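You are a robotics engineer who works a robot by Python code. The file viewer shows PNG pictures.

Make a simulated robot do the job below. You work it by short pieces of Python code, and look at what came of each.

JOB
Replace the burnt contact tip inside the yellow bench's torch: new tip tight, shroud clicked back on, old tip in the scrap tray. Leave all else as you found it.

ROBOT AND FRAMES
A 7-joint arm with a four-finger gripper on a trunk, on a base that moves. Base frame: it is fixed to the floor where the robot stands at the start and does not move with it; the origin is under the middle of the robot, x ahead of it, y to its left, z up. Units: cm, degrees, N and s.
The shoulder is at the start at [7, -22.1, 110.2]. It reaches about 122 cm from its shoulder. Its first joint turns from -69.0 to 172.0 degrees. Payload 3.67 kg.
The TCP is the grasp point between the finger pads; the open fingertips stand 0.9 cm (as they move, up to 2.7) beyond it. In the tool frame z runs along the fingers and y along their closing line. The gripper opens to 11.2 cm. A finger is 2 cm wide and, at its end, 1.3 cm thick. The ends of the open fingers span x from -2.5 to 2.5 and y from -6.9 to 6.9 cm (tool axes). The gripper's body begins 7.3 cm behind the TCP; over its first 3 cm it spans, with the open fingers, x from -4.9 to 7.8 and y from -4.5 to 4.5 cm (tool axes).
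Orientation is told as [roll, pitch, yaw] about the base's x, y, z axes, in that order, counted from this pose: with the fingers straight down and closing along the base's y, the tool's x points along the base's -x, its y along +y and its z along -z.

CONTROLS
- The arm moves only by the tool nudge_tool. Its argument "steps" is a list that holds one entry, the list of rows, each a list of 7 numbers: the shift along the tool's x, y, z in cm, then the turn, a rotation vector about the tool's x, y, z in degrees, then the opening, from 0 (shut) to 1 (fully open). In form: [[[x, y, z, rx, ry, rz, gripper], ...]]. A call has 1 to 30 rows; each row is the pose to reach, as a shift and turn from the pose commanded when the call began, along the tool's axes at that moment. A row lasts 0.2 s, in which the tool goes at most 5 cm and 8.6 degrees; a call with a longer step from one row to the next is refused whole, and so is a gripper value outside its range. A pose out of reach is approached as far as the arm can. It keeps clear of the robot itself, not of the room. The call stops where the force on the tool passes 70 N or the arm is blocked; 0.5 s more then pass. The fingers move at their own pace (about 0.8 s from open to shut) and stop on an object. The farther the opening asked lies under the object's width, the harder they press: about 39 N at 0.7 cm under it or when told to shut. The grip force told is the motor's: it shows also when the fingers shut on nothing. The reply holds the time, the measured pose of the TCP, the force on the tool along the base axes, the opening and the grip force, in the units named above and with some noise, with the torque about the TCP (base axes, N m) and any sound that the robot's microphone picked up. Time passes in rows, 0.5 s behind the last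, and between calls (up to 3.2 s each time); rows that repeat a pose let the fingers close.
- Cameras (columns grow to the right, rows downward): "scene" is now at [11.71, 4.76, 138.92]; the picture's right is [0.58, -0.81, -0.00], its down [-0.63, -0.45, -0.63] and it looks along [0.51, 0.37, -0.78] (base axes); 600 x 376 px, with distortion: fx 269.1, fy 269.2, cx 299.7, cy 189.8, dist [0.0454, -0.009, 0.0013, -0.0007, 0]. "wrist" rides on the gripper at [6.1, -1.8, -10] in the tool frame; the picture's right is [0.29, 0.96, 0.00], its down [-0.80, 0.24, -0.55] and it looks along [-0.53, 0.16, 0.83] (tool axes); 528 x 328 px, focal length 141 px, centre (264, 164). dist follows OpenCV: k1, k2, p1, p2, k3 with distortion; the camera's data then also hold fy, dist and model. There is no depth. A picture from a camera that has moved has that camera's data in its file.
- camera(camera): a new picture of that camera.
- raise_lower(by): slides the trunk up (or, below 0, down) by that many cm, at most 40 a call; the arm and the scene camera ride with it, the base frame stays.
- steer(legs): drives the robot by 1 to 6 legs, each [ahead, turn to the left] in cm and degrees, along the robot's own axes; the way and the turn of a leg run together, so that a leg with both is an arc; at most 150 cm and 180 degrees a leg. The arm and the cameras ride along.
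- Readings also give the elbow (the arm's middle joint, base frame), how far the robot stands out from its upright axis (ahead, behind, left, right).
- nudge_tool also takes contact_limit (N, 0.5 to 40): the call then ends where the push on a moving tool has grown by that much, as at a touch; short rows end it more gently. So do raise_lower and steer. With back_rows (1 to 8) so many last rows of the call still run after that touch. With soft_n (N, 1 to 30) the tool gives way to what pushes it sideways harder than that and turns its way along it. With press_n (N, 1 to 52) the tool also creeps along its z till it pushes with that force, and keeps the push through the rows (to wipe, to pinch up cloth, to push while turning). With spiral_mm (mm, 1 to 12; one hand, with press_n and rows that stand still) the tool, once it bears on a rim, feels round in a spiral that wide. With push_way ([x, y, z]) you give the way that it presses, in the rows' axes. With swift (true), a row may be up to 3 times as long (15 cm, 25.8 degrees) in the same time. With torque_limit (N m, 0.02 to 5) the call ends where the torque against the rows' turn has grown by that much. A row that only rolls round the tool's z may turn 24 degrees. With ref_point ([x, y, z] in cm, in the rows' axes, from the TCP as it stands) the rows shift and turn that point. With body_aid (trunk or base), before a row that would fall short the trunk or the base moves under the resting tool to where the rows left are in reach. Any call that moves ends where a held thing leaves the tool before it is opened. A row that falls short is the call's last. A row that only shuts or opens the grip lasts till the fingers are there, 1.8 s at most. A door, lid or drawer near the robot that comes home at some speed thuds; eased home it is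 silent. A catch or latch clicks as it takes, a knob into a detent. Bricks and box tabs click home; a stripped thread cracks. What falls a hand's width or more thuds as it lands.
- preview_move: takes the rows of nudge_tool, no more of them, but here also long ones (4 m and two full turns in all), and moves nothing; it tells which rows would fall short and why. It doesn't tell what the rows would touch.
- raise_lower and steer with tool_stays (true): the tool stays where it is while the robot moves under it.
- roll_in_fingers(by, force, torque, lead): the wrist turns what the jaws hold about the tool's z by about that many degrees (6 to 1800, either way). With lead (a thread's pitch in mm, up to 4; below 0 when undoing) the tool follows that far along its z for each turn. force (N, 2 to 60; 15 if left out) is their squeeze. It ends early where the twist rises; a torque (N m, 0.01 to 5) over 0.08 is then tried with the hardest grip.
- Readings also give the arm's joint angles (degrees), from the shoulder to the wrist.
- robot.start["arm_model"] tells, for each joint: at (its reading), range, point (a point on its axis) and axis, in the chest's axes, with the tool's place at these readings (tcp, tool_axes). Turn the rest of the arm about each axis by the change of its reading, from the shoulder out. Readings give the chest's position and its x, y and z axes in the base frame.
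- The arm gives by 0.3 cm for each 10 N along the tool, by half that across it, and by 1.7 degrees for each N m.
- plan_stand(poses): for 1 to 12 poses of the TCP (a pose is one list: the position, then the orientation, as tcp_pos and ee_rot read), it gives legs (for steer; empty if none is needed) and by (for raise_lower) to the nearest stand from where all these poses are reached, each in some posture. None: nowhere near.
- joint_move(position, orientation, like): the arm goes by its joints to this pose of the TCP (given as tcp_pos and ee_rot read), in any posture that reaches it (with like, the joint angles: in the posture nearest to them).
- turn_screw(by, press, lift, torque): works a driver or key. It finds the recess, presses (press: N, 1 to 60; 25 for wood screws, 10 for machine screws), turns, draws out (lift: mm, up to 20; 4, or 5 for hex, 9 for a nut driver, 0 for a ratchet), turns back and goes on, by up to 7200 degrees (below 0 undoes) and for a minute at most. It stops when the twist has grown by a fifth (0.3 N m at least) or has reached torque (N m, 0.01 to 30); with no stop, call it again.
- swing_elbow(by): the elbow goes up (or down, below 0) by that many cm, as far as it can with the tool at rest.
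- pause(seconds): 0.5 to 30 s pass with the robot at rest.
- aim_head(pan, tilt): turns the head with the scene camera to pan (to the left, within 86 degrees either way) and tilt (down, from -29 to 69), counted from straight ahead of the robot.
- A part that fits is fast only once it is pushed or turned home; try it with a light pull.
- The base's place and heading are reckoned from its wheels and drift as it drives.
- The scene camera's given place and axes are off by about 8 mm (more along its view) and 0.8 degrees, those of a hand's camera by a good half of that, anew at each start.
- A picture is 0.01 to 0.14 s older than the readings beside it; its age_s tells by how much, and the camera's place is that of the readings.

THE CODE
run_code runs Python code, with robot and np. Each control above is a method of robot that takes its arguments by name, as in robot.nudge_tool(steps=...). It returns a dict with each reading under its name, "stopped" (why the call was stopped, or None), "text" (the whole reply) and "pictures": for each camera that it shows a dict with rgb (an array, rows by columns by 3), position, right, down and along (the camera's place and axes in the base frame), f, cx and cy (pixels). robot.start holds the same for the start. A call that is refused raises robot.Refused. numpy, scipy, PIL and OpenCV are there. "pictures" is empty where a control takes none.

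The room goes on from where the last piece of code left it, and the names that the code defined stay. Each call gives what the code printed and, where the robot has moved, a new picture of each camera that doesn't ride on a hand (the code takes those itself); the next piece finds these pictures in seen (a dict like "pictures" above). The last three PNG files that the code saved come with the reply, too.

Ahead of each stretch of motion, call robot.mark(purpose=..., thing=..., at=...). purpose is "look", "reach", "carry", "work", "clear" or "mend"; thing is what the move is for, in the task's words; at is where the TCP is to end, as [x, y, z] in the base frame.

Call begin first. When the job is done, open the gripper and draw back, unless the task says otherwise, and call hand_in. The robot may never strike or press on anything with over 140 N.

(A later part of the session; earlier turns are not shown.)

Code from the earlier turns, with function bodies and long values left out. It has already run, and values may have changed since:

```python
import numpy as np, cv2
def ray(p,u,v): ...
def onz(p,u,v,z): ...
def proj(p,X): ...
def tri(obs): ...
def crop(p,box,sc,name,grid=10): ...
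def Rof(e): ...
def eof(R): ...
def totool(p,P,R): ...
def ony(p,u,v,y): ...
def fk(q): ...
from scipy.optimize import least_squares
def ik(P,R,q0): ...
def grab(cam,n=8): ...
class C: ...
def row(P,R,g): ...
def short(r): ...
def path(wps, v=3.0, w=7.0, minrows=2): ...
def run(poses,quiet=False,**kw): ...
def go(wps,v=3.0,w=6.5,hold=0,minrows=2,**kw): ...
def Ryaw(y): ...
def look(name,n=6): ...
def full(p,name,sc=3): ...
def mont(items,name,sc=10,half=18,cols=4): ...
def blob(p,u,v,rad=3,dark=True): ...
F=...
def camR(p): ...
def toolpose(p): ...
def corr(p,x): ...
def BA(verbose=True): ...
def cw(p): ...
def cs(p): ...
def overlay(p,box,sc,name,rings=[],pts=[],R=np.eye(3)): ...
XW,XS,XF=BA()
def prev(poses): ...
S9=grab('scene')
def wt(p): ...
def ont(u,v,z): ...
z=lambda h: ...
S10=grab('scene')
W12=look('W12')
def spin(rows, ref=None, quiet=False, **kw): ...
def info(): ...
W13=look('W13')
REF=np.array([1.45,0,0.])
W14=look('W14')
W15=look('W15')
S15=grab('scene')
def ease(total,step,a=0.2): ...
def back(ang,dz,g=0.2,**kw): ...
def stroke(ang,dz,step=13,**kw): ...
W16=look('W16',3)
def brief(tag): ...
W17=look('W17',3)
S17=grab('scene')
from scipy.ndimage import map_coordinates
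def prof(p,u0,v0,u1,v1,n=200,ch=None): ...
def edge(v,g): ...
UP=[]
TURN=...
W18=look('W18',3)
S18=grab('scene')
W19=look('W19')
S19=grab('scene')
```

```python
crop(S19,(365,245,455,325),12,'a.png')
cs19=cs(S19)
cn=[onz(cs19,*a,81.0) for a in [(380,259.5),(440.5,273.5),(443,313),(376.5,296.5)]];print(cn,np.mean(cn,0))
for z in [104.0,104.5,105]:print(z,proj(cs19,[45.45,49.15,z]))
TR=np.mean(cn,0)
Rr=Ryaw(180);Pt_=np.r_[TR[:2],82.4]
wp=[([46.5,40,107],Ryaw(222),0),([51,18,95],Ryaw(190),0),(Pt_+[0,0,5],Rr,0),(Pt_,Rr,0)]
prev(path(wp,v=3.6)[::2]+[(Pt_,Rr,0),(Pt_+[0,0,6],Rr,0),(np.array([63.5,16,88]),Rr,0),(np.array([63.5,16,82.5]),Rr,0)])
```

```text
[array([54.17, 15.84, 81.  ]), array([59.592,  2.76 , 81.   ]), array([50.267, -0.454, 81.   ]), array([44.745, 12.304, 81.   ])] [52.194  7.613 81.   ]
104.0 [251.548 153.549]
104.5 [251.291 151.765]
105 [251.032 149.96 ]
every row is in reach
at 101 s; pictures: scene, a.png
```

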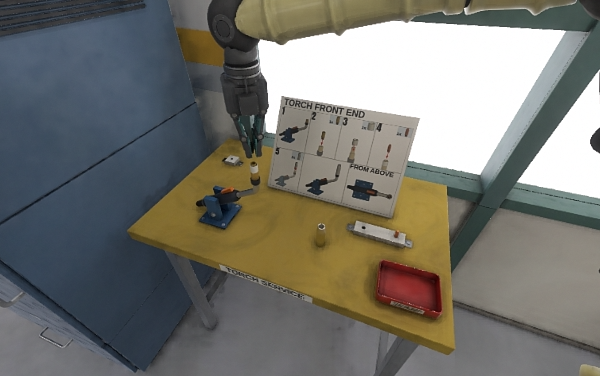

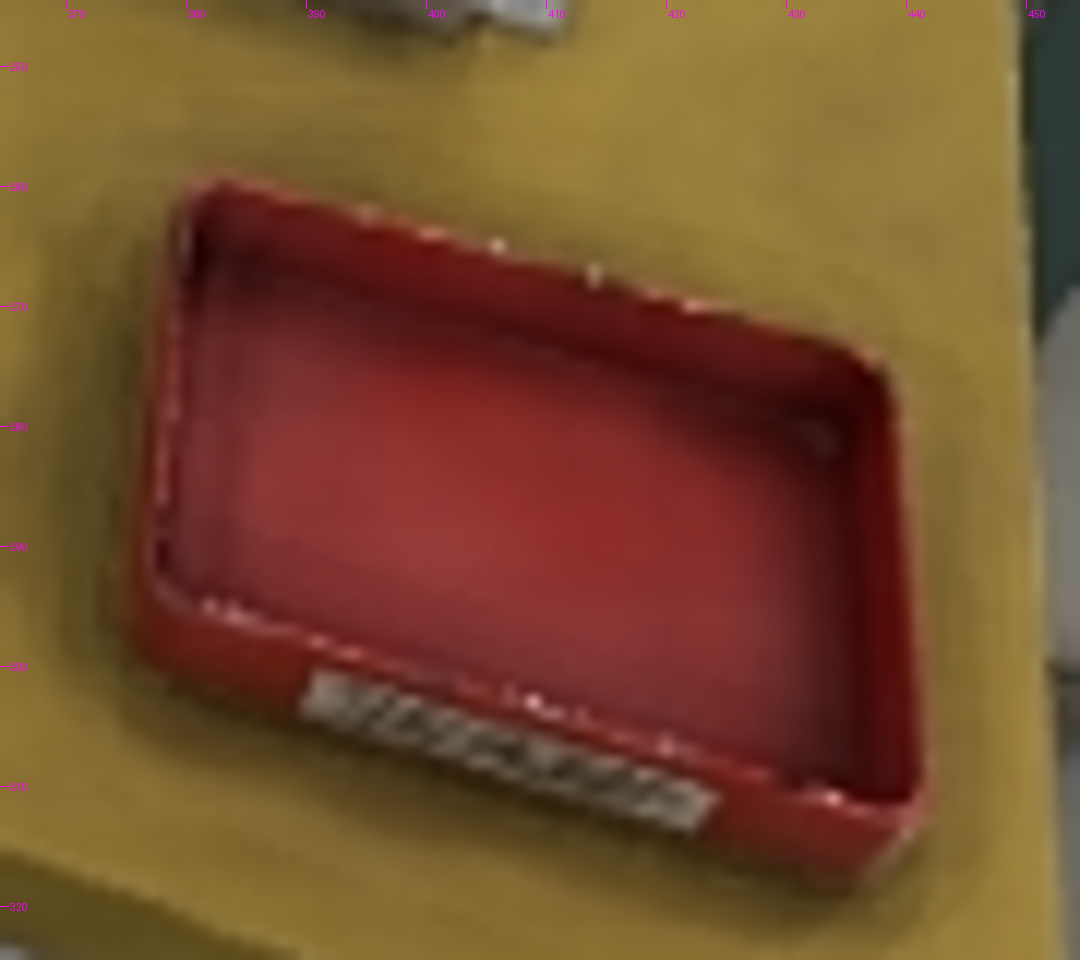

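```python
Pt_=np.array([51.7,7.6,82.7])
robot.mark(purpose='carry',thing='burnt contact tip',at=[float(x) for x in Pt_])
go([([46.5,40,107],Ryaw(222),0),([50.5,17,95],Ryaw(190),0),(Pt_+[0,0,5],Rr,0),(Pt_,Rr,0)],v=3.6)
print(C.r['elbow'])
W20=look('W20');full(W20,'b.png')
```

```text
time_s: 105.1 | tcp_pos: [51.67, 7.46, 82.74] | ee_rot: [0.0, -0.2, -180.0] | contact_force: [0.3, 0.7, 1.2] | moment: [0.01, 0.04, -0.03] | grip_width: 1.0 | gripper_force: 38.5 | joint angles: [130.4, 53.5, 35.1, 141.5, -90.8, -59.7, -68.4] | joints allow a turn about the tool's z of: [240.0, -100.0]
cmd [51.7  7.6 82.7] [  0.   0. 180.] stopped None
[63.3, -32.72, 129.16]
W20 cam in tool [ 6.005 -1.8   -9.971] [-0.531  0.158  0.833]
at 105 s; pictures: scene, b.png
```

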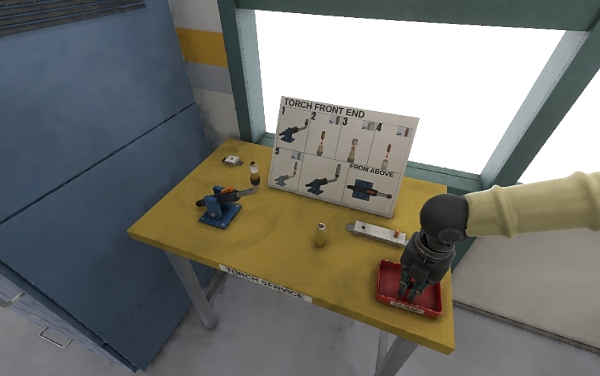

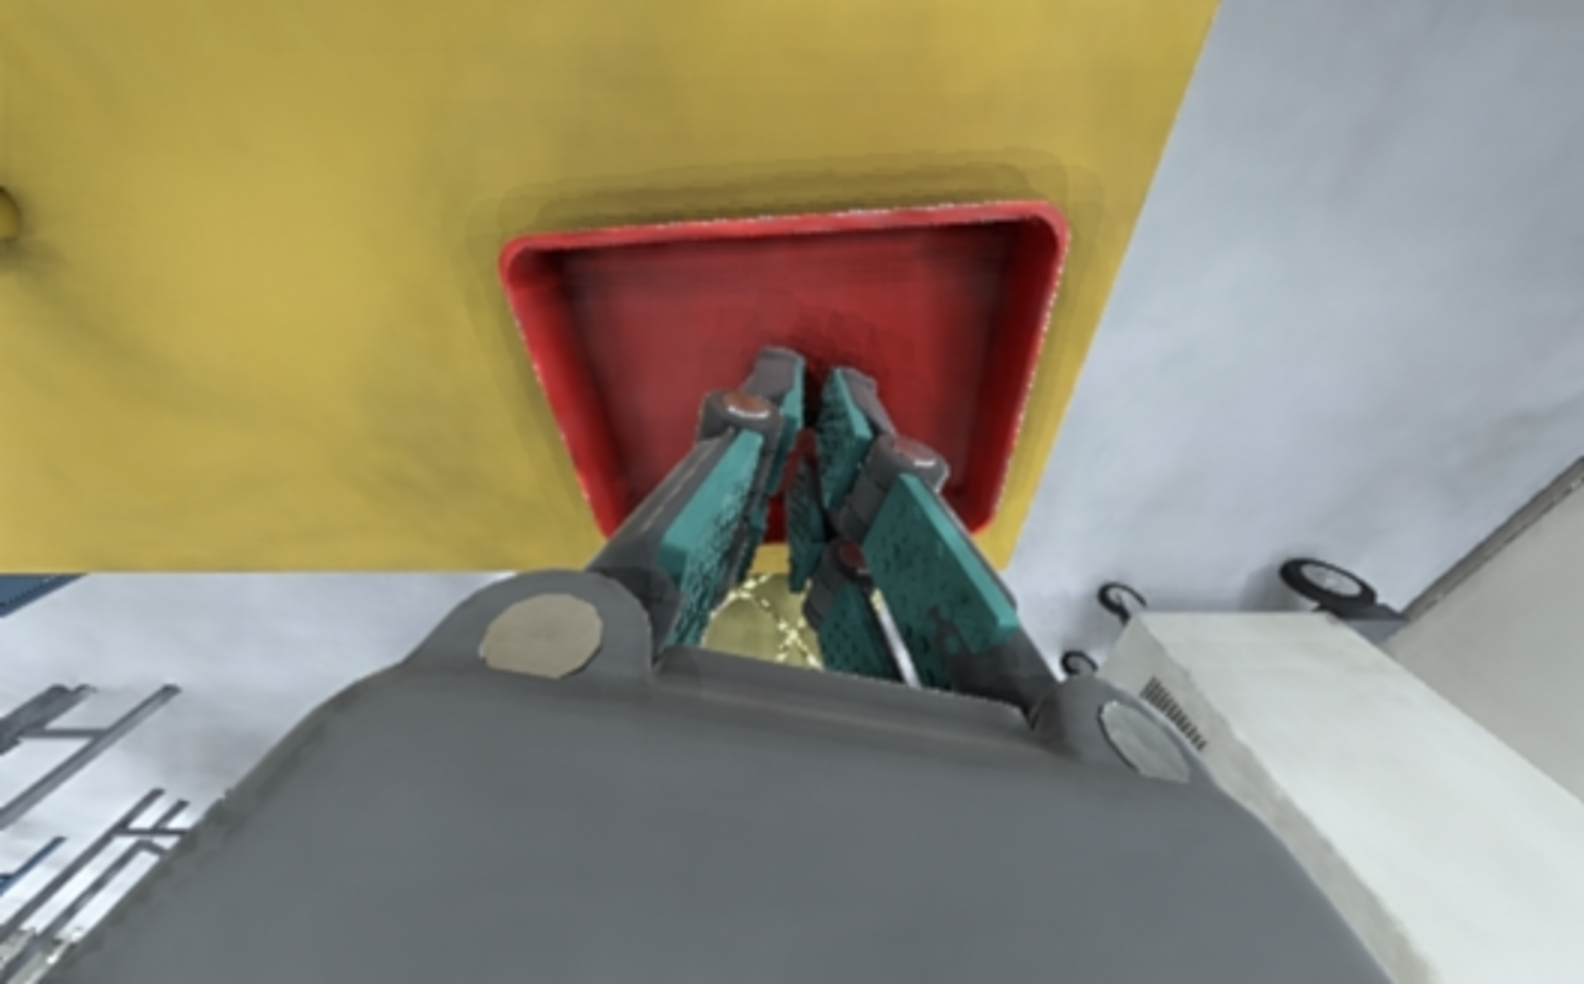

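```python
robot.mark(purpose='clear',thing='burnt contact tip',at=[51.7,7.6,86.5])
P0=C.P.copy()
run([(P0,C.R,0.24),(P0+[0,0,1],C.R,0.24),(P0+[0,0,3.5],C.R,0.24)],quiet=True);print(C.r['text'].split('\n')[-1])
NT=XF['tiptop'].copy();Rn=Ryaw(185)
Pn=NT-Rn@REF
robot.mark(purpose='reach',thing='new contact tip',at=[float(Pn[0]),float(Pn[1]),82.7])
go([([55,10,87.5],None,0.24),([Pn[0]-1,Pn[1]-0.5,87],Rn,0.24),([Pn[0],Pn[1],85.6],Rn,0.24)],v=3)
W21=look('W21');full(W21,'a.png');crop(W21,(230,85,310,165),14,'b.png')
S21=grab('scene');crop(S21,(350,190,455,325),9,'c.png')
```

```text
head pan, tilt: [3.1, 42.0]
time_s: 108.4 | tcp_pos: [63.55, 15.77, 85.64] | ee_rot: [-0.1, -0.2, -175.1] | contact_force: [0.8, -0.6, 0.3] | moment: [0.01, 0.01, 0.0] | grip_width: 2.68 | gripper_force: 0.1 | joint angles: [127.2, 47.3, 40.8, 122.9, -78.3, -61.0, -88.5] | joints allow a turn about the tool's z of: [360.0, -80.0]
cmd [63.556 15.8   85.6  ] [   0.    0. -175.] stopped None
W21 cam in tool [ 6.137 -1.877 -9.978] [-0.531  0.16   0.832]
at 108 s; pictures: scene, a.png, b.png, c.png
```

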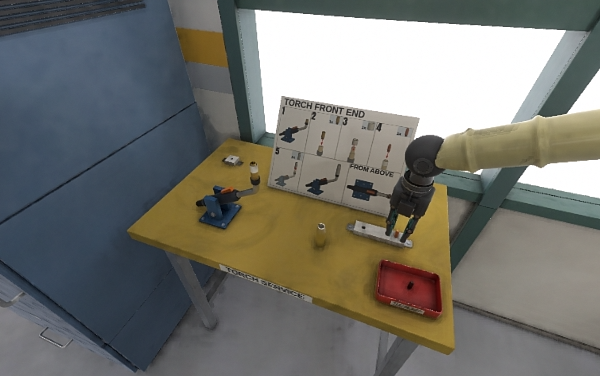

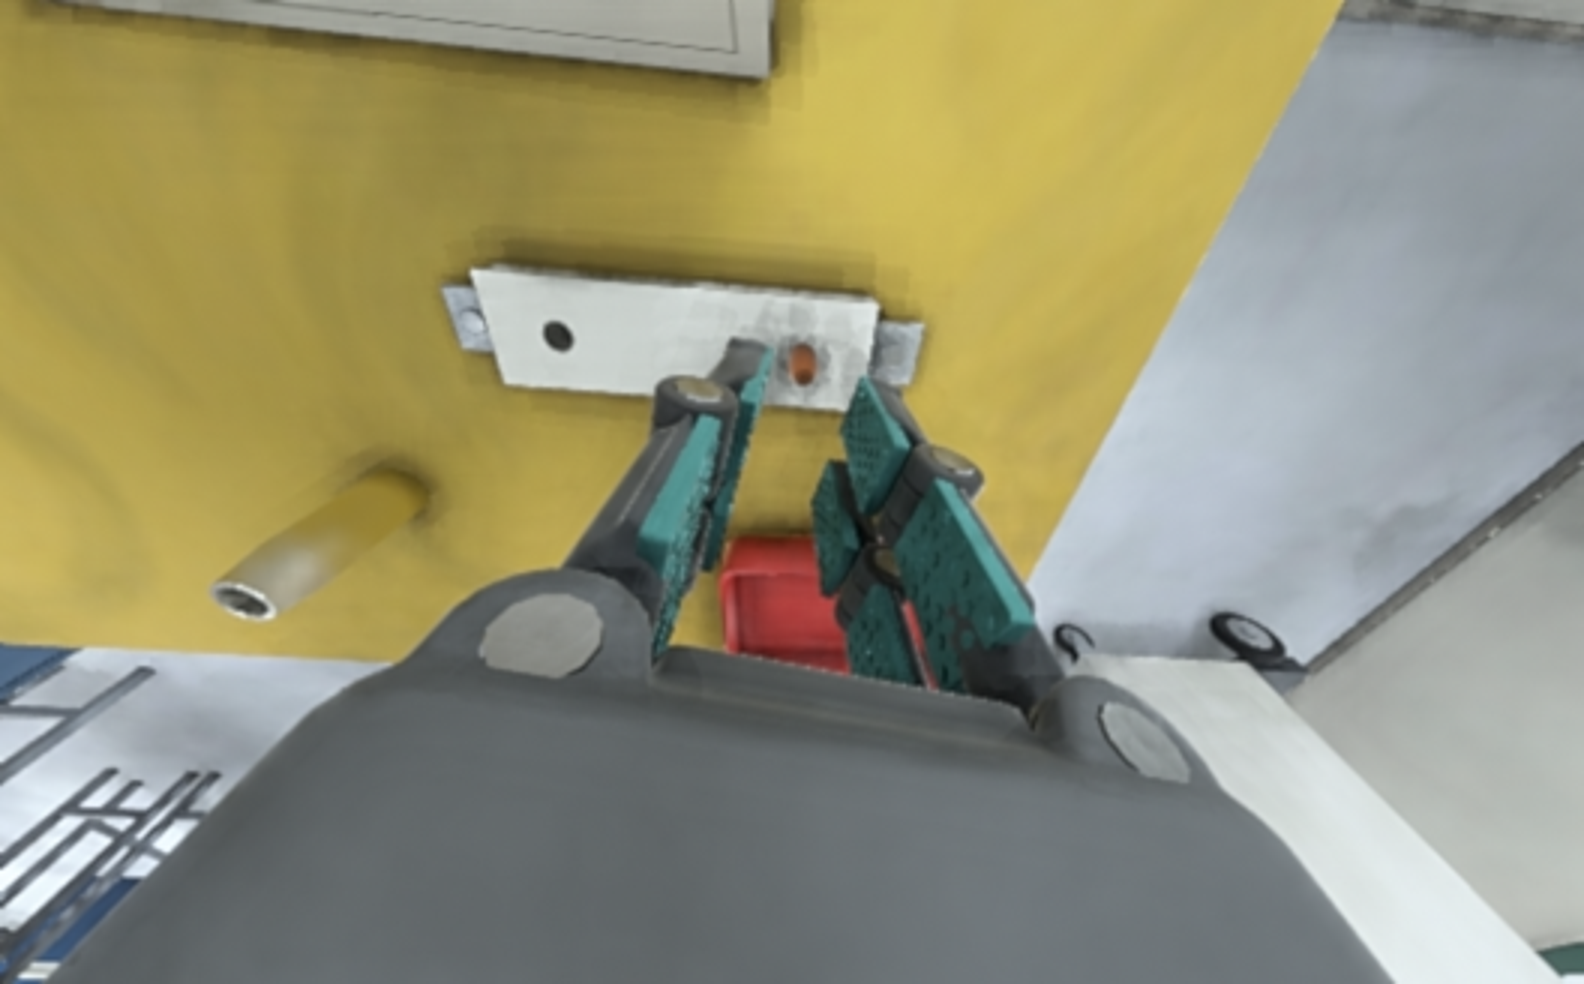

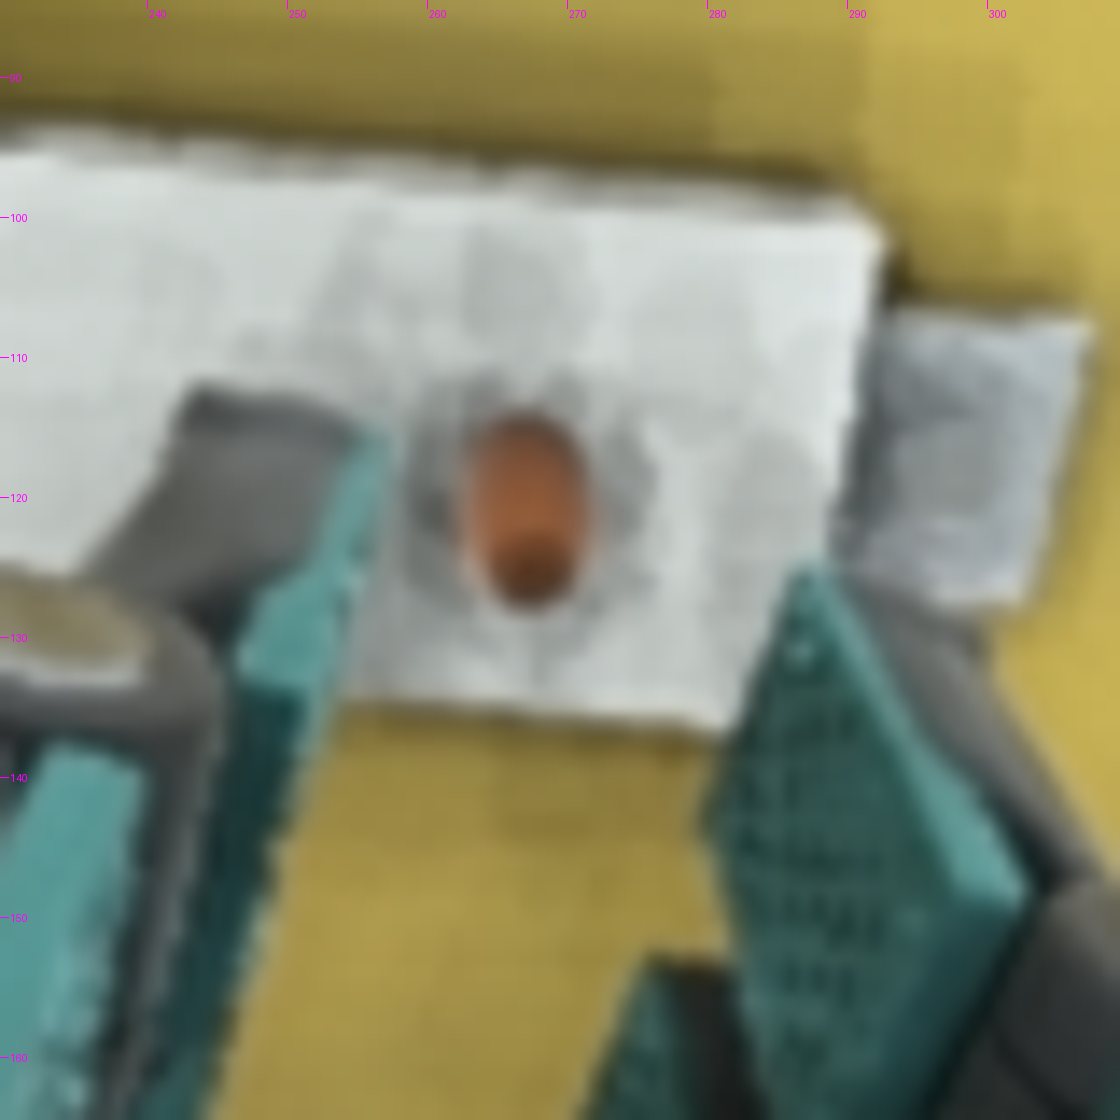

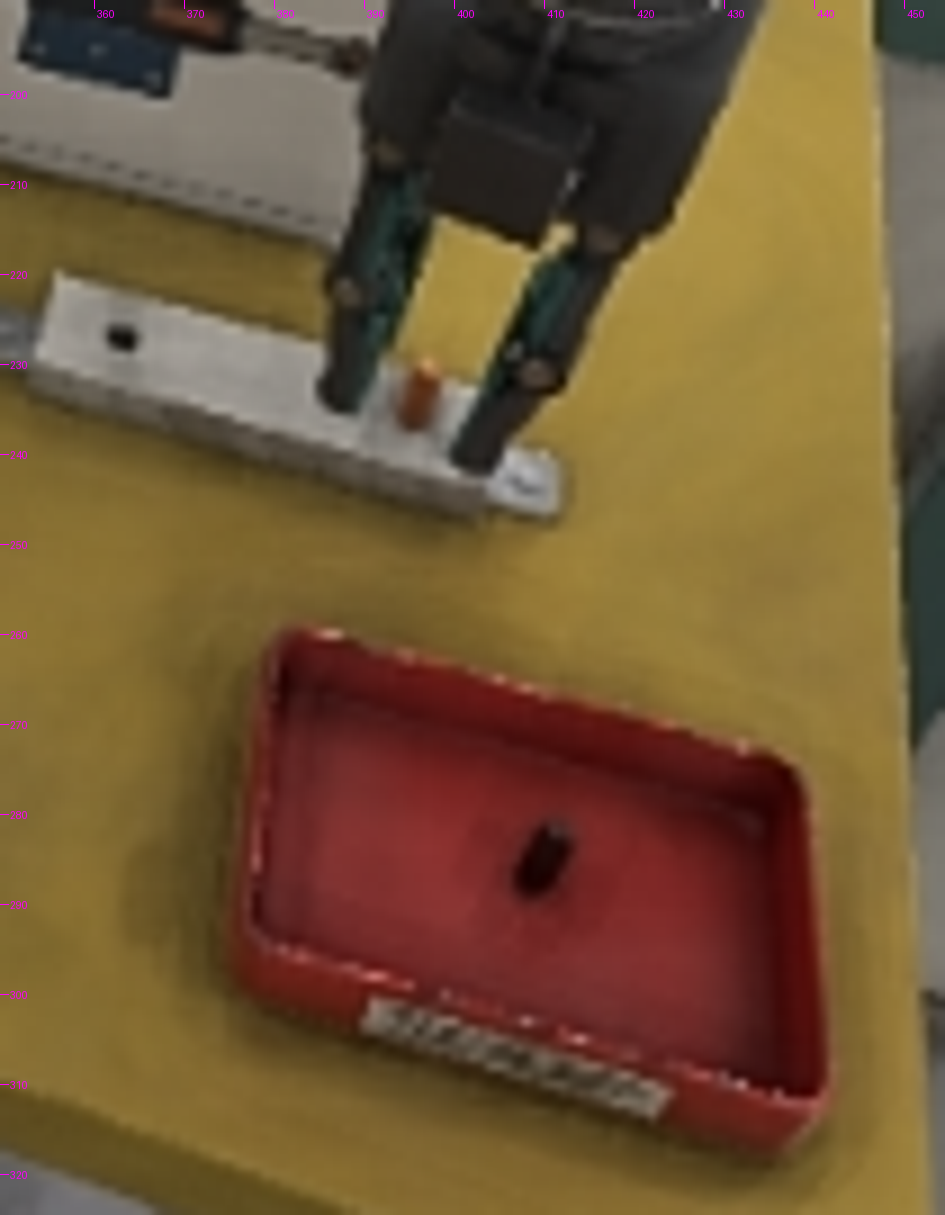

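```python
F['hole']['W21']=blob(W21,185.7,111.5,7);F['tiptop']['W21']=(267.3,125.4)
F['park']={'W8':(262.8,135.7),'W21':(80.8,199.5),'S1':(320.9,225.4)}
XW,XS,XF=BA()
P,R=toolpose(W21);print(P,eof(R))
t=R.T@(XF['tiptop']-P);h=R.T@(XF['hole']-P);print('tip in tool',t,'block z',h[2])
overlay(wt(W21),(250,105,285,140),24,'a.png',[(t,0.3),(t+[0,0,0.6],0.5),([t[0],t[1],h[2]],0.5)])
mont([('park',W21,80.8,199.5)],'b.png',sc=14)
```

```text
wrist [-0.104  0.319  0.316  0.246  0.15  -0.092] scene [-0.202  0.477 -0.086 -0.322  0.091 -0.091] pad [2.426 0.562 4.52  0.063] {4.68: np.float64(2.4974079162898217), 6.18: np.float64(2.3268982567528806), 11.21: np.float64(0.8615517175559992)} cost 27.541597952466123
(11.21, 1, 1, 0) [ 1.166 -0.484]
(11.21, 1, -2, 0) [ 0.974 -0.702]
(11.21, 1, -1, 1) [-0.283  1.103]
(11.21, -1, 1, 0) [-0.396 -1.   ]
(11.21, -1, 2, 1) [1.131 0.192]
(11.21, -1, -1, 0) [ 0.039 -0.84 ]
(6.18, 1, -1, 1) [-1.035  0.853]
(6.18, 1, -2, 1) [-1.006  0.358]
(4.68, 1, 2, 0) [0.089 0.835]
(4.68, 1, 1, 1) [-0.833  0.239]
(4.68, 1, -2, 1) [-1.334  0.414]
('tiptop', 'W1') [0.877 0.084]
hole [62.387 24.66  79.478]
small [61.41  79.771 79.91 ]
boltFR [38.327 57.813 79.227]
boltFL [36.263 64.529 78.994]
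boltBR [45.859 60.085 79.363]
FL [20.556 78.567 78.283]
BR [99.182 11.441 77.143]
tiptop [64.991 16.083 81.69 ]
shroud [ 45.379  49.134 104.11 ]
park [51.114 32.031 85.08 ]
[63.567 15.822 85.64 ] [  -0.082   -0.119 -175.072]
tip in tool [ 1.449 -0.131  3.948] block z 6.175587476038983
at 108 s; pictures: a.png, b.png
```

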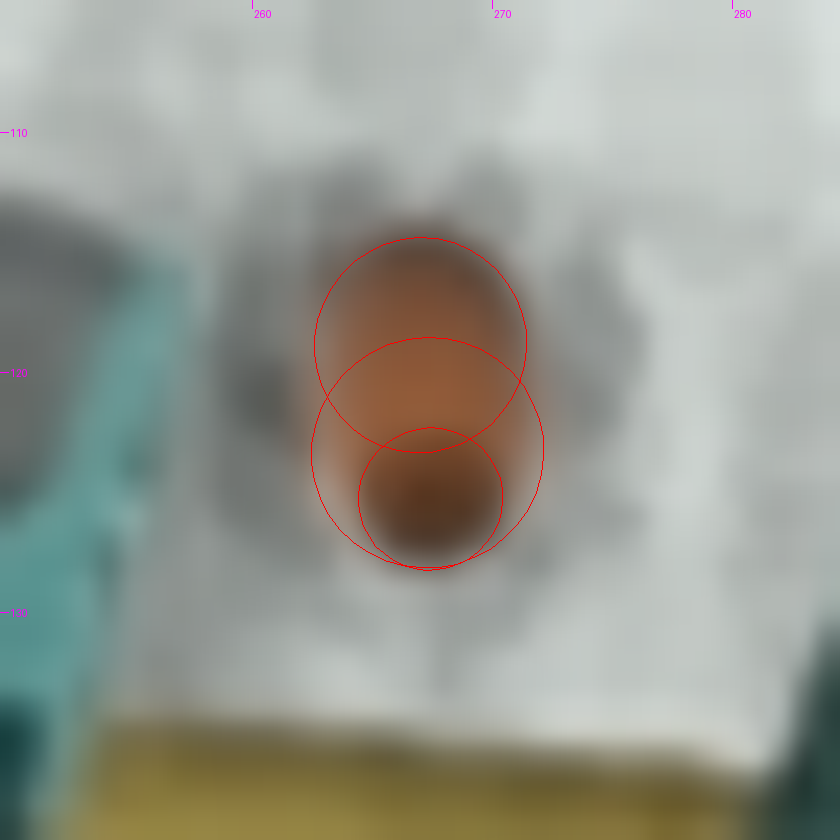

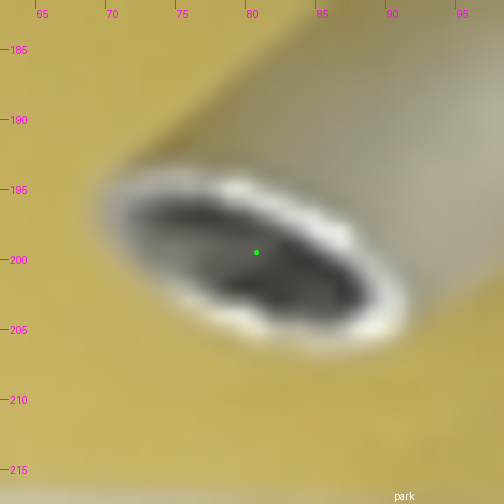

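```python
P0=C.P+C.R@np.array([0,-0.04,0])
run([(np.r_[P0[:2],z],C.R,g) for z,g in [(85.2,0.22),(84.7,0.2),(84.2,0.18),(83.7,0.18),(83.25,0.18),(82.9,0.18),(82.7,0.18),(82.6,0.18)]],contact_limit=4)
W22=look('W22');mont([('new',W22,268,128),('old',W12,268,128),('oldgrip',W13,268,128)],'a.png',sc=12,half=20)
```

```text
time_s: 110.2 | tcp_pos: [63.58, 15.7, 82.57] | ee_rot: [-0.2, -0.2, -175.1] | contact_force: [0.4, 0.5, 0.3] | moment: [0.02, 0.03, -0.03] | grip_width: 2.03 | gripper_force: 0.0 | joint angles: [124.7, 46.8, 39.8, 122.6, -81.0, -58.6, -87.3] | joints allow a turn about the tool's z of: [360.0, -80.0]
cmd [63.552 15.84  82.6  ] [   0.    0. -175.] stopped None
W22 cam in tool [ 6.066 -1.88  -9.845] [-0.53   0.16   0.833]
at 110 s; pictures: scene, a.png
```

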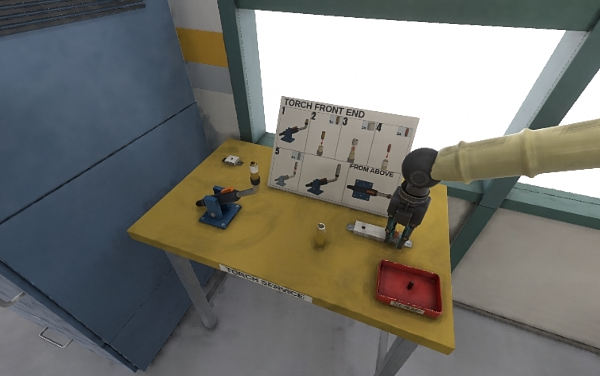

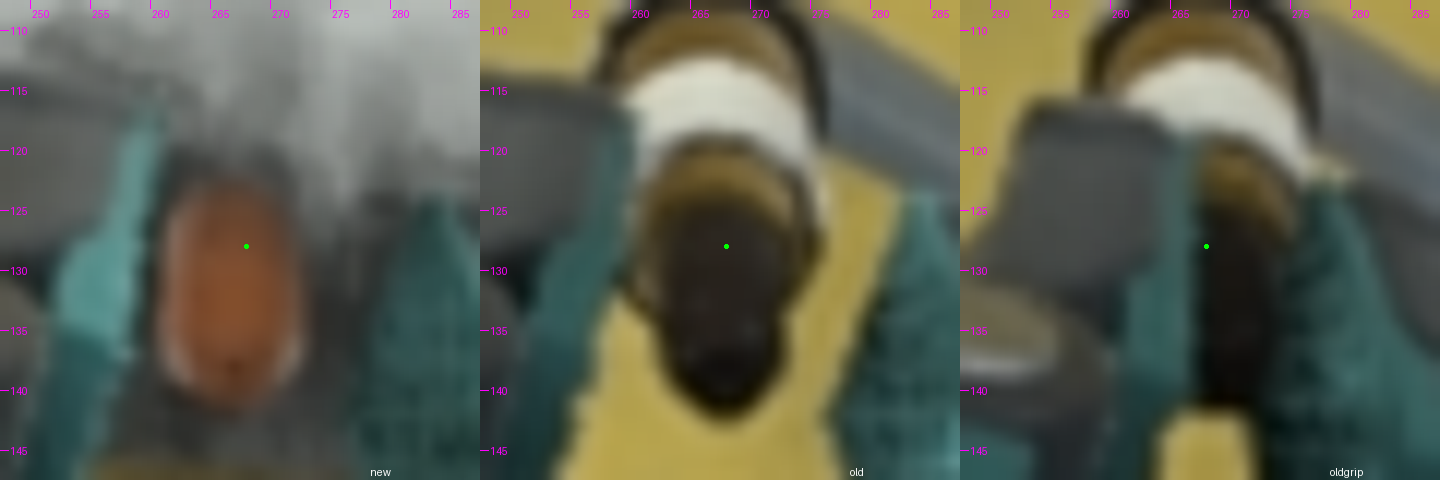

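```python
P0=C.P+C.R@np.array([0,-0.18,0])
run([(P0,C.R,0.16),(P0,C.R,0.12),(P0,C.R,0),(P0,C.R,0),(P0,C.R,0)]);info()
W23=look('W23')
if abs(C.r['grip_width']-1.0)<0.15:
    robot.mark(purpose='carry',thing='new contact tip',at=[44.6,48,106])
    run([(P0+[0,0,z],C.R,0) for z in [0.25,0.6,1.1,1.6,2.1,2.6,3.0]],contact_limit=8)
    W24=look('W24');mont([('new',W22,268,128),('grip',W23,268,128),('lift',W24,268,128),('oldlift',W19,268,128)],'a.png',sc=12,half=20,cols=2)
    S24=grab('scene');crop(S24,(375,200,425,255),18,'c.png')
```

```text
time_s: 111.7 | tcp_pos: [63.71, 15.94, 82.51] | ee_rot: [-0.2, -0.2, -175.1] | contact_force: [0.2, 0.5, 0.5] | mean force: [0.06, 0.18, 0.13] | moment: [0.03, 0.0, 0.03] | grip_width: 1.03 | gripper_force: 38.8 | joint angles: [124.5, 46.6, 39.9, 122.5, -80.9, -58.5, -87.3] | joints allow a turn about the tool's z of: [360.0, -80.0]
cmd [63.537 16.019 82.6  ] [   0.    0. -175.] stopped None
  pivot meas [65.155 16.064 82.505] cmd [64.981 16.146 82.6  ] yaw cmd -175.0 f tool [ 0.075 -0.175 -0.13 ] Mz about tip 0.023
W23 cam in tool [  5.963  -1.739 -10.005] [-0.531  0.157  0.832]
time_s: 113.5 | tcp_pos: [63.53, 15.85, 85.72] | ee_rot: [-0.2, -0.3, -175.1] | contact_force: [0.9, 0.1, -0.5] | moment: [0.01, -0.02, 0.0] | grip_width: 1.03 | gripper_force: 39.0 | joint angles: [127.0, 47.4, 41.0, 122.8, -78.4, -60.9, -88.6] | joints allow a turn about the tool's z of: [350.0, -80.0]
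cmd [63.537 16.019 85.6  ] [   0.    0. -175.] stopped None
W24 cam in tool [ 6.144 -1.711 -9.896] [-0.53   0.159  0.833]
at 114 s; pictures: scene, a.png, c.png
```

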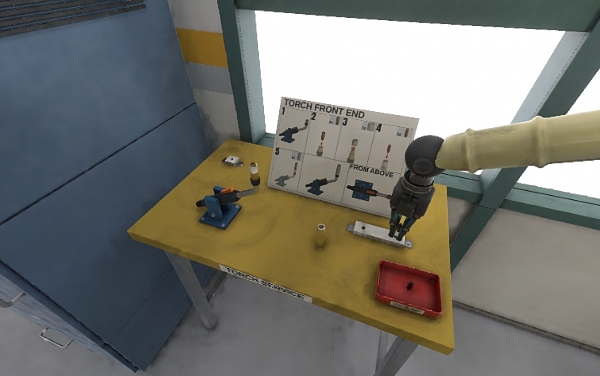

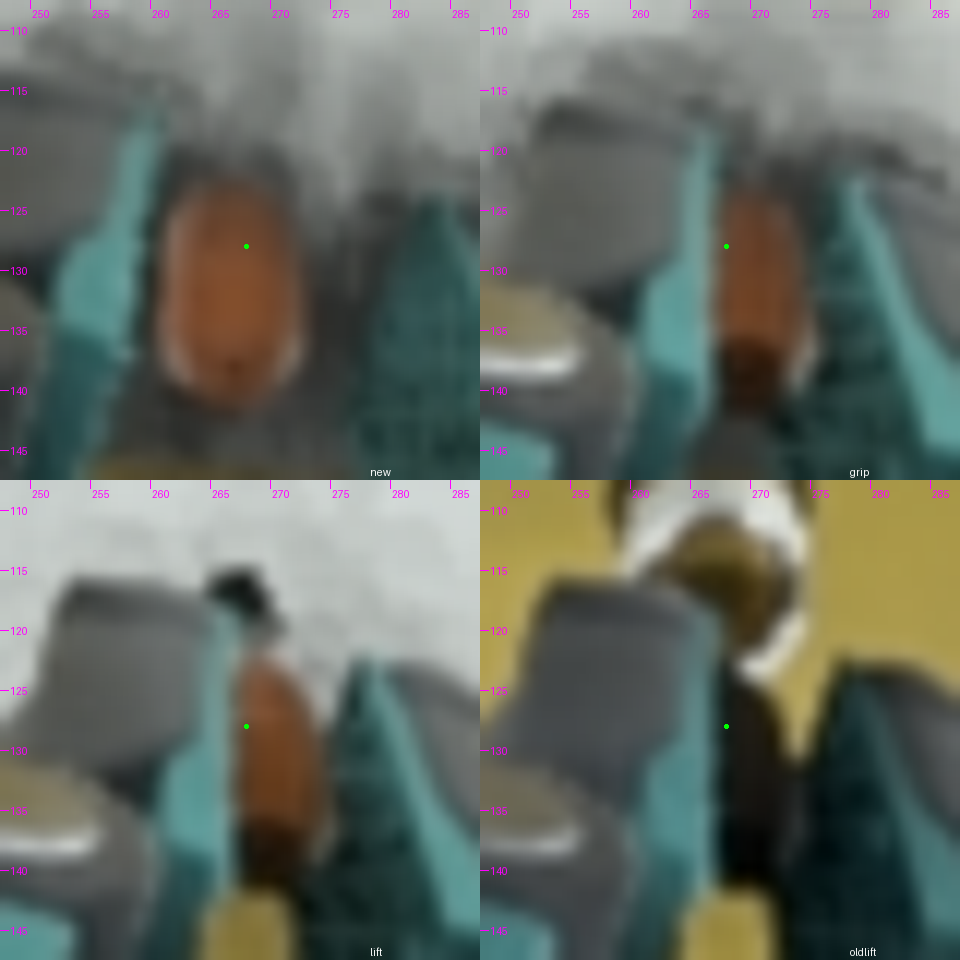

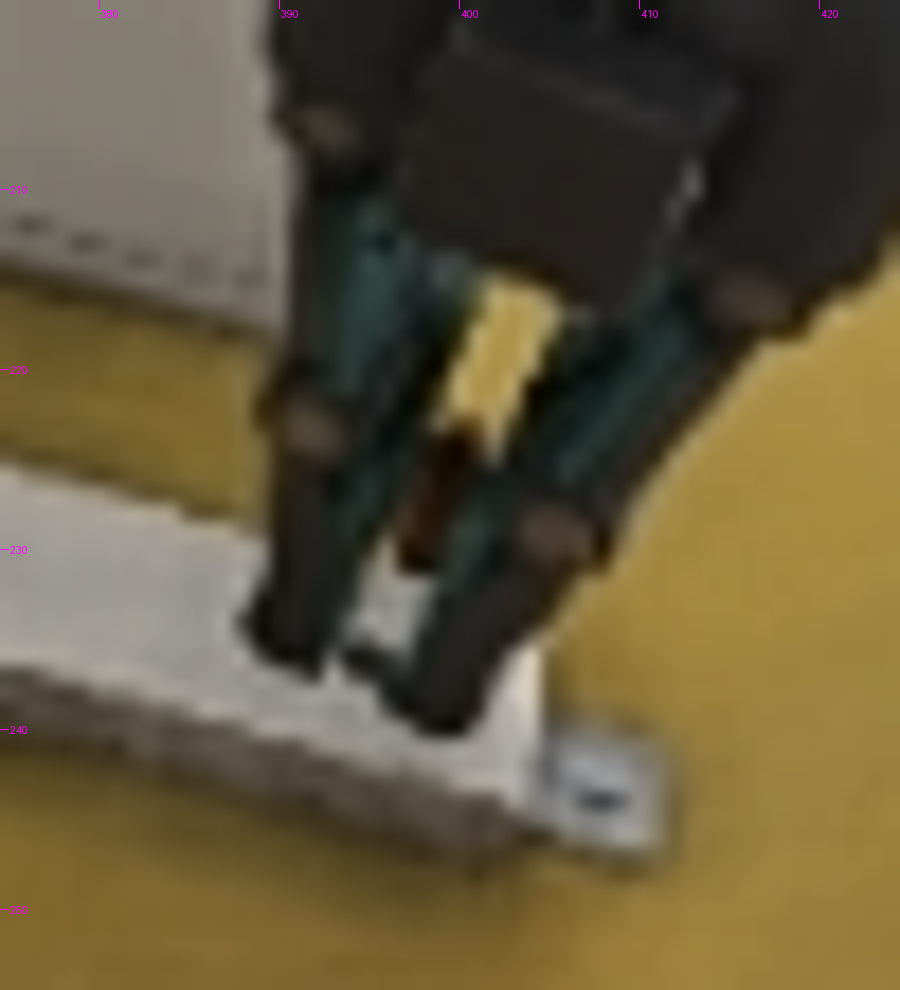

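```python
R235=Ryaw(235);PV=np.array([45.33,49.245,0])
Pq=PV+[0,0,106.8]-R235@REF
robot.mark(purpose='carry',thing='new contact tip',at=[float(Pq[0]),float(Pq[1]),105.3])
go([([61,19,94],Ryaw(192),0),([50,38,107.5],Ryaw(222),0),(Pq+[0.3,-0.8,1.6],R235,0),(Pq,R235,0)],v=3.4,hold=1);info()
W25=look('W25');mont([('now',W25,268,122),('seated',W17,268,122),('seated',W15,268,122),('oldlift',W19,268,122)],'a.png',sc=14,half=22,cols=2)
S25=grab('scene');crop(S25,(225,125,285,195),16,'c.png')
```

```text
time_s: 117.5 | tcp_pos: [44.4, 47.79, 106.83] | ee_rot: [-0.1, -0.2, -125.2] | contact_force: [0.1, 0.5, 0.7] | moment: [0.01, -0.02, 0.0] | grip_width: 1.03 | gripper_force: 38.5 | joint angles: [125.8, 13.2, 69.6, 99.9, -56.5, -75.3, -124.3] | joints allow a turn about the tool's z of: [220.0, -50.0]
cmd [ 44.498  48.057 106.8  ] [   0.    0. -125.] stopped None
  pivot meas [ 45.236  48.975 106.825] cmd [ 45.33   49.245 106.8  ] yaw cmd -125.0 f tool [ 0.464 -0.208 -0.701] Mz about tip -0.003
W25 cam in tool [  6.107  -1.719 -10.028] [-0.529  0.16   0.833]
at 117 s; pictures: scene, a.png, c.png
```

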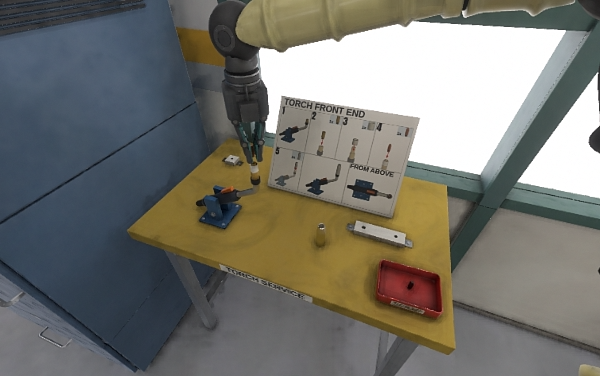

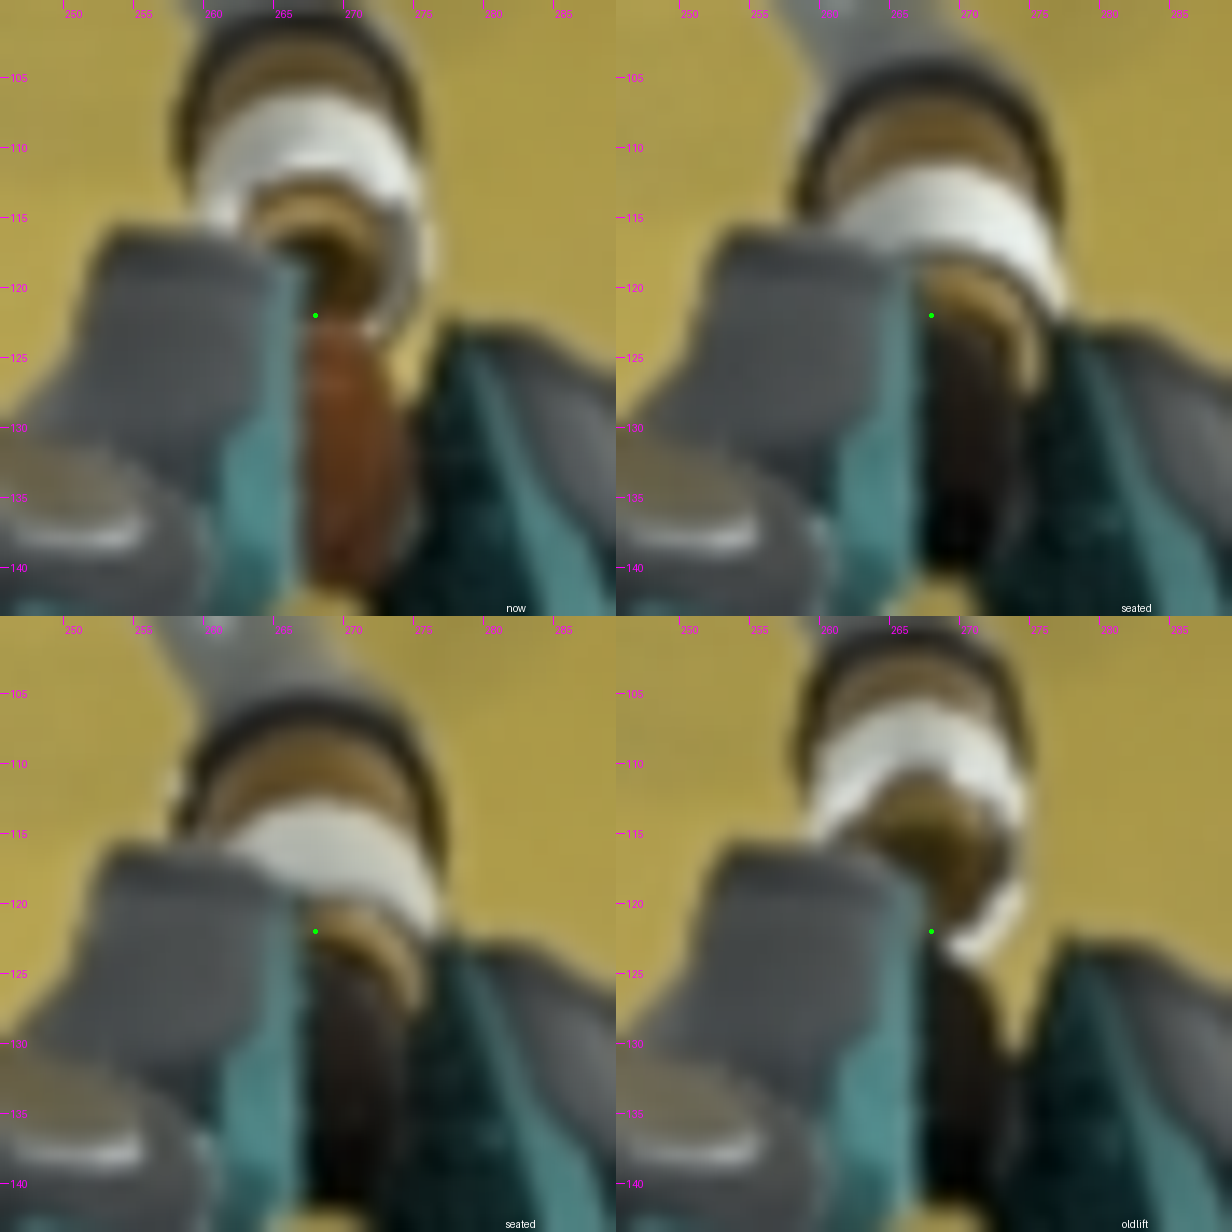

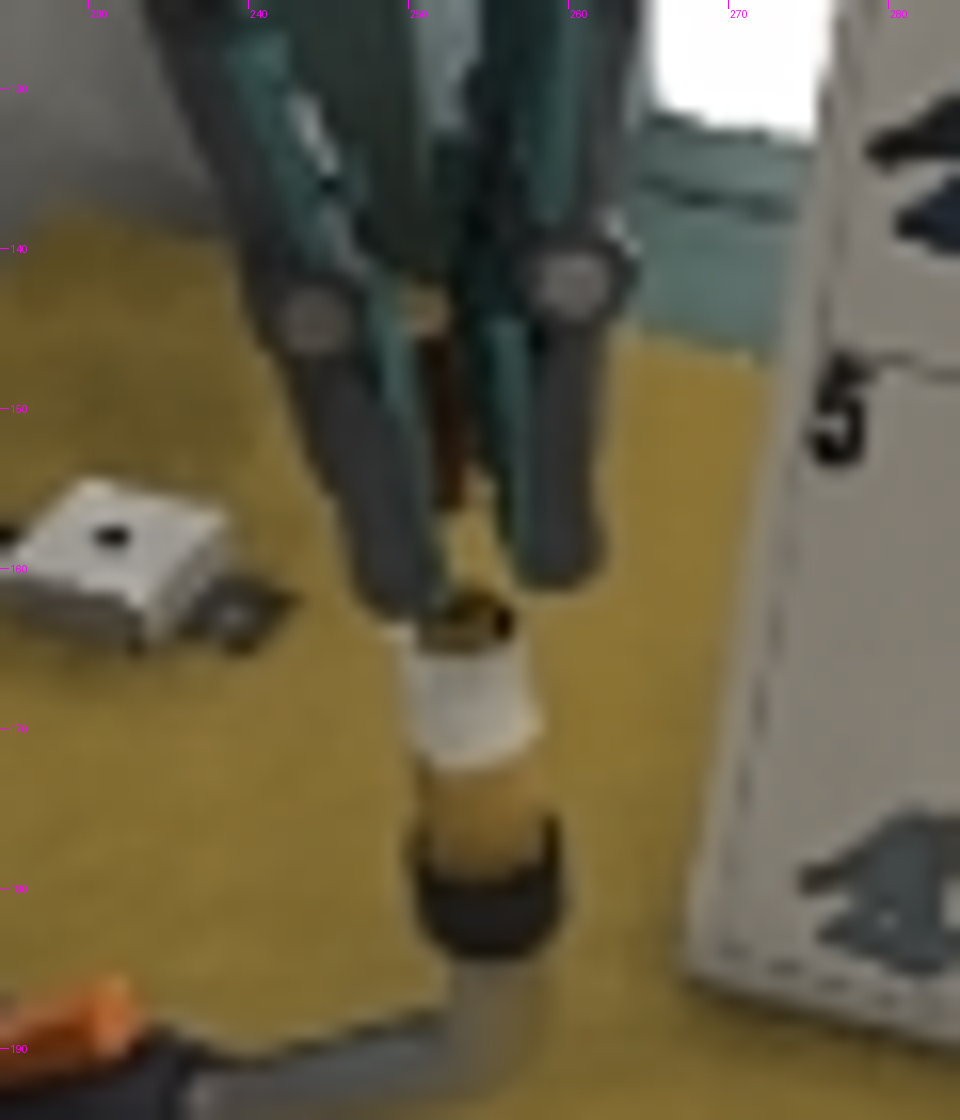

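```python
def axis_in_tool(p,ztcp):
    w=wt(p);out=[]
    # fit circles: diffuser lower rim (white vs brass) and collar outer edge (dark vs bench)
    c0=proj(w,[1.5,-0.1,ztcp-99.0]);a=proj(w,[1.5+0.86,-0.1-0.26,ztcp-99.0])
    v=edge(*prof(p,a[0],a[1]-4,a[0],a[1]+3.5,ch=2))
    cc=proj(w,[1.5,-0.1,ztcp-96.6]);g=p['rgb'][...,0].astype(float)
    us=np.linspace(cc[0]-13,cc[0]+13,261);row_=np.mean([map_coordinates(g,[np.full_like(us,cc[1]-dv),us],order=1) for dv in (1,2,3)],0)
    l=us[:110][np.argmin(np.gradient(row_)[:110])];r_=us[150:][np.argmax(np.gradient(row_)[150:])]
    def f(x):
        return [proj(w,[x[0]+0.86,x[1]-0.26,ztcp-99.0])[1]-v,proj(w,[x[0],x[1],ztcp-96.6])[0]-(l+r_)/2]
    return least_squares(f,[1.5,0]).x,round(v,2),round(l,1),round(r_,1)
for n,p,z in [('W13',W13,104.43),('W14',W14,104.45),('W15',W15,104.6),('W17',W17,104.88),('W18',W18,105.25),('W19',W19,108.3),('W25',W25,106.82)]:
    print(n,*axis_in_tool(p,z),eof(toolpose(p)[1]))
```

```text
W13 [ 1.455 -0.118] 112.32 257.6 276.1 [-0.031  0.358 34.862]
W14 [ 1.459 -0.119] 112.24 257.6 276.1 [  0.184   0.04  125.084]
W15 [1.41  0.026] 112.76 258.1 277.6 [  -0.165   -0.092 -125.187]
W17 [1.489 0.035] 111.41 258.6 277.6 [  -0.071   -0.052 -125.134]
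W18 [ 1.47  -0.091] 110.43 257.5 276.5 [  -0.325    0.126 -125.028]
W19 [ 1.38  -0.139] 105.44 258.1 274.1 [  -0.471    0.226 -125.068]
W25 [ 1.545 -0.186] 106.45 257.3 275.3 [  -0.07     0.021 -125.207]
at 117 s; pictures: none, as the robot has not moved
```

```python
robot.mark(purpose='carry',thing='new contact tip',at=[44.5,48.2,105.2])
dzs=[0.2,0.5,0.8,1.0,1.15,1.3,1.42,1.54,1.66,1.78,1.9,2.0]
PVc=C.P+C.R@(REF+[0.12,-0.1,0])
spin([(0,z,0,0.12,-0.1) for z in dzs],contact_limit=3)
W26=look('W26');print(axis_in_tool(W26,C.r['tcp_pos'][2]),toolpose(W26)[0]);mont([('now',W26,268,122),('seated',W17,268,122)],'a.png',sc=14,half=22,cols=2)
S26=grab('scene');crop(S26,(225,125,285,195),16,'c.png')
```

```text
time_s: 120.6 | tcp_pos: [44.63, 48.17, 105.02] | ee_rot: [-0.1, -0.1, -125.2] | contact_force: [-0.5, 0.2, 1.2] | moment: [0.03, -0.03, -0.02] | grip_width: 1.03 | gripper_force: 38.9 | joint angles: [125.0, 12.7, 68.5, 100.2, -57.3, -73.8, -124.0] | joints allow a turn about the tool's z of: [220.0, -50.0] | stopped in row 12: the force on the tool changed by as much as was asked; the commanded pose now lies on the row's line, as far along as the tool got
  pivot meas [ 45.466  49.355 105.017] cmd [ 45.466  49.355 105.017] yaw cmd -125.2 f tool [-0.127 -0.526 -1.199] Mz about tip -0.028
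W26 cam in tool [ 6.109 -1.794 -9.938] [-0.529  0.16   0.833]
(array([1.323, 0.022]), np.float64(112.58), np.float64(258.5), np.float64(276.5)) [ 44.656  48.166 104.967]
at 121 s; pictures: scene, a.png, c.png
```

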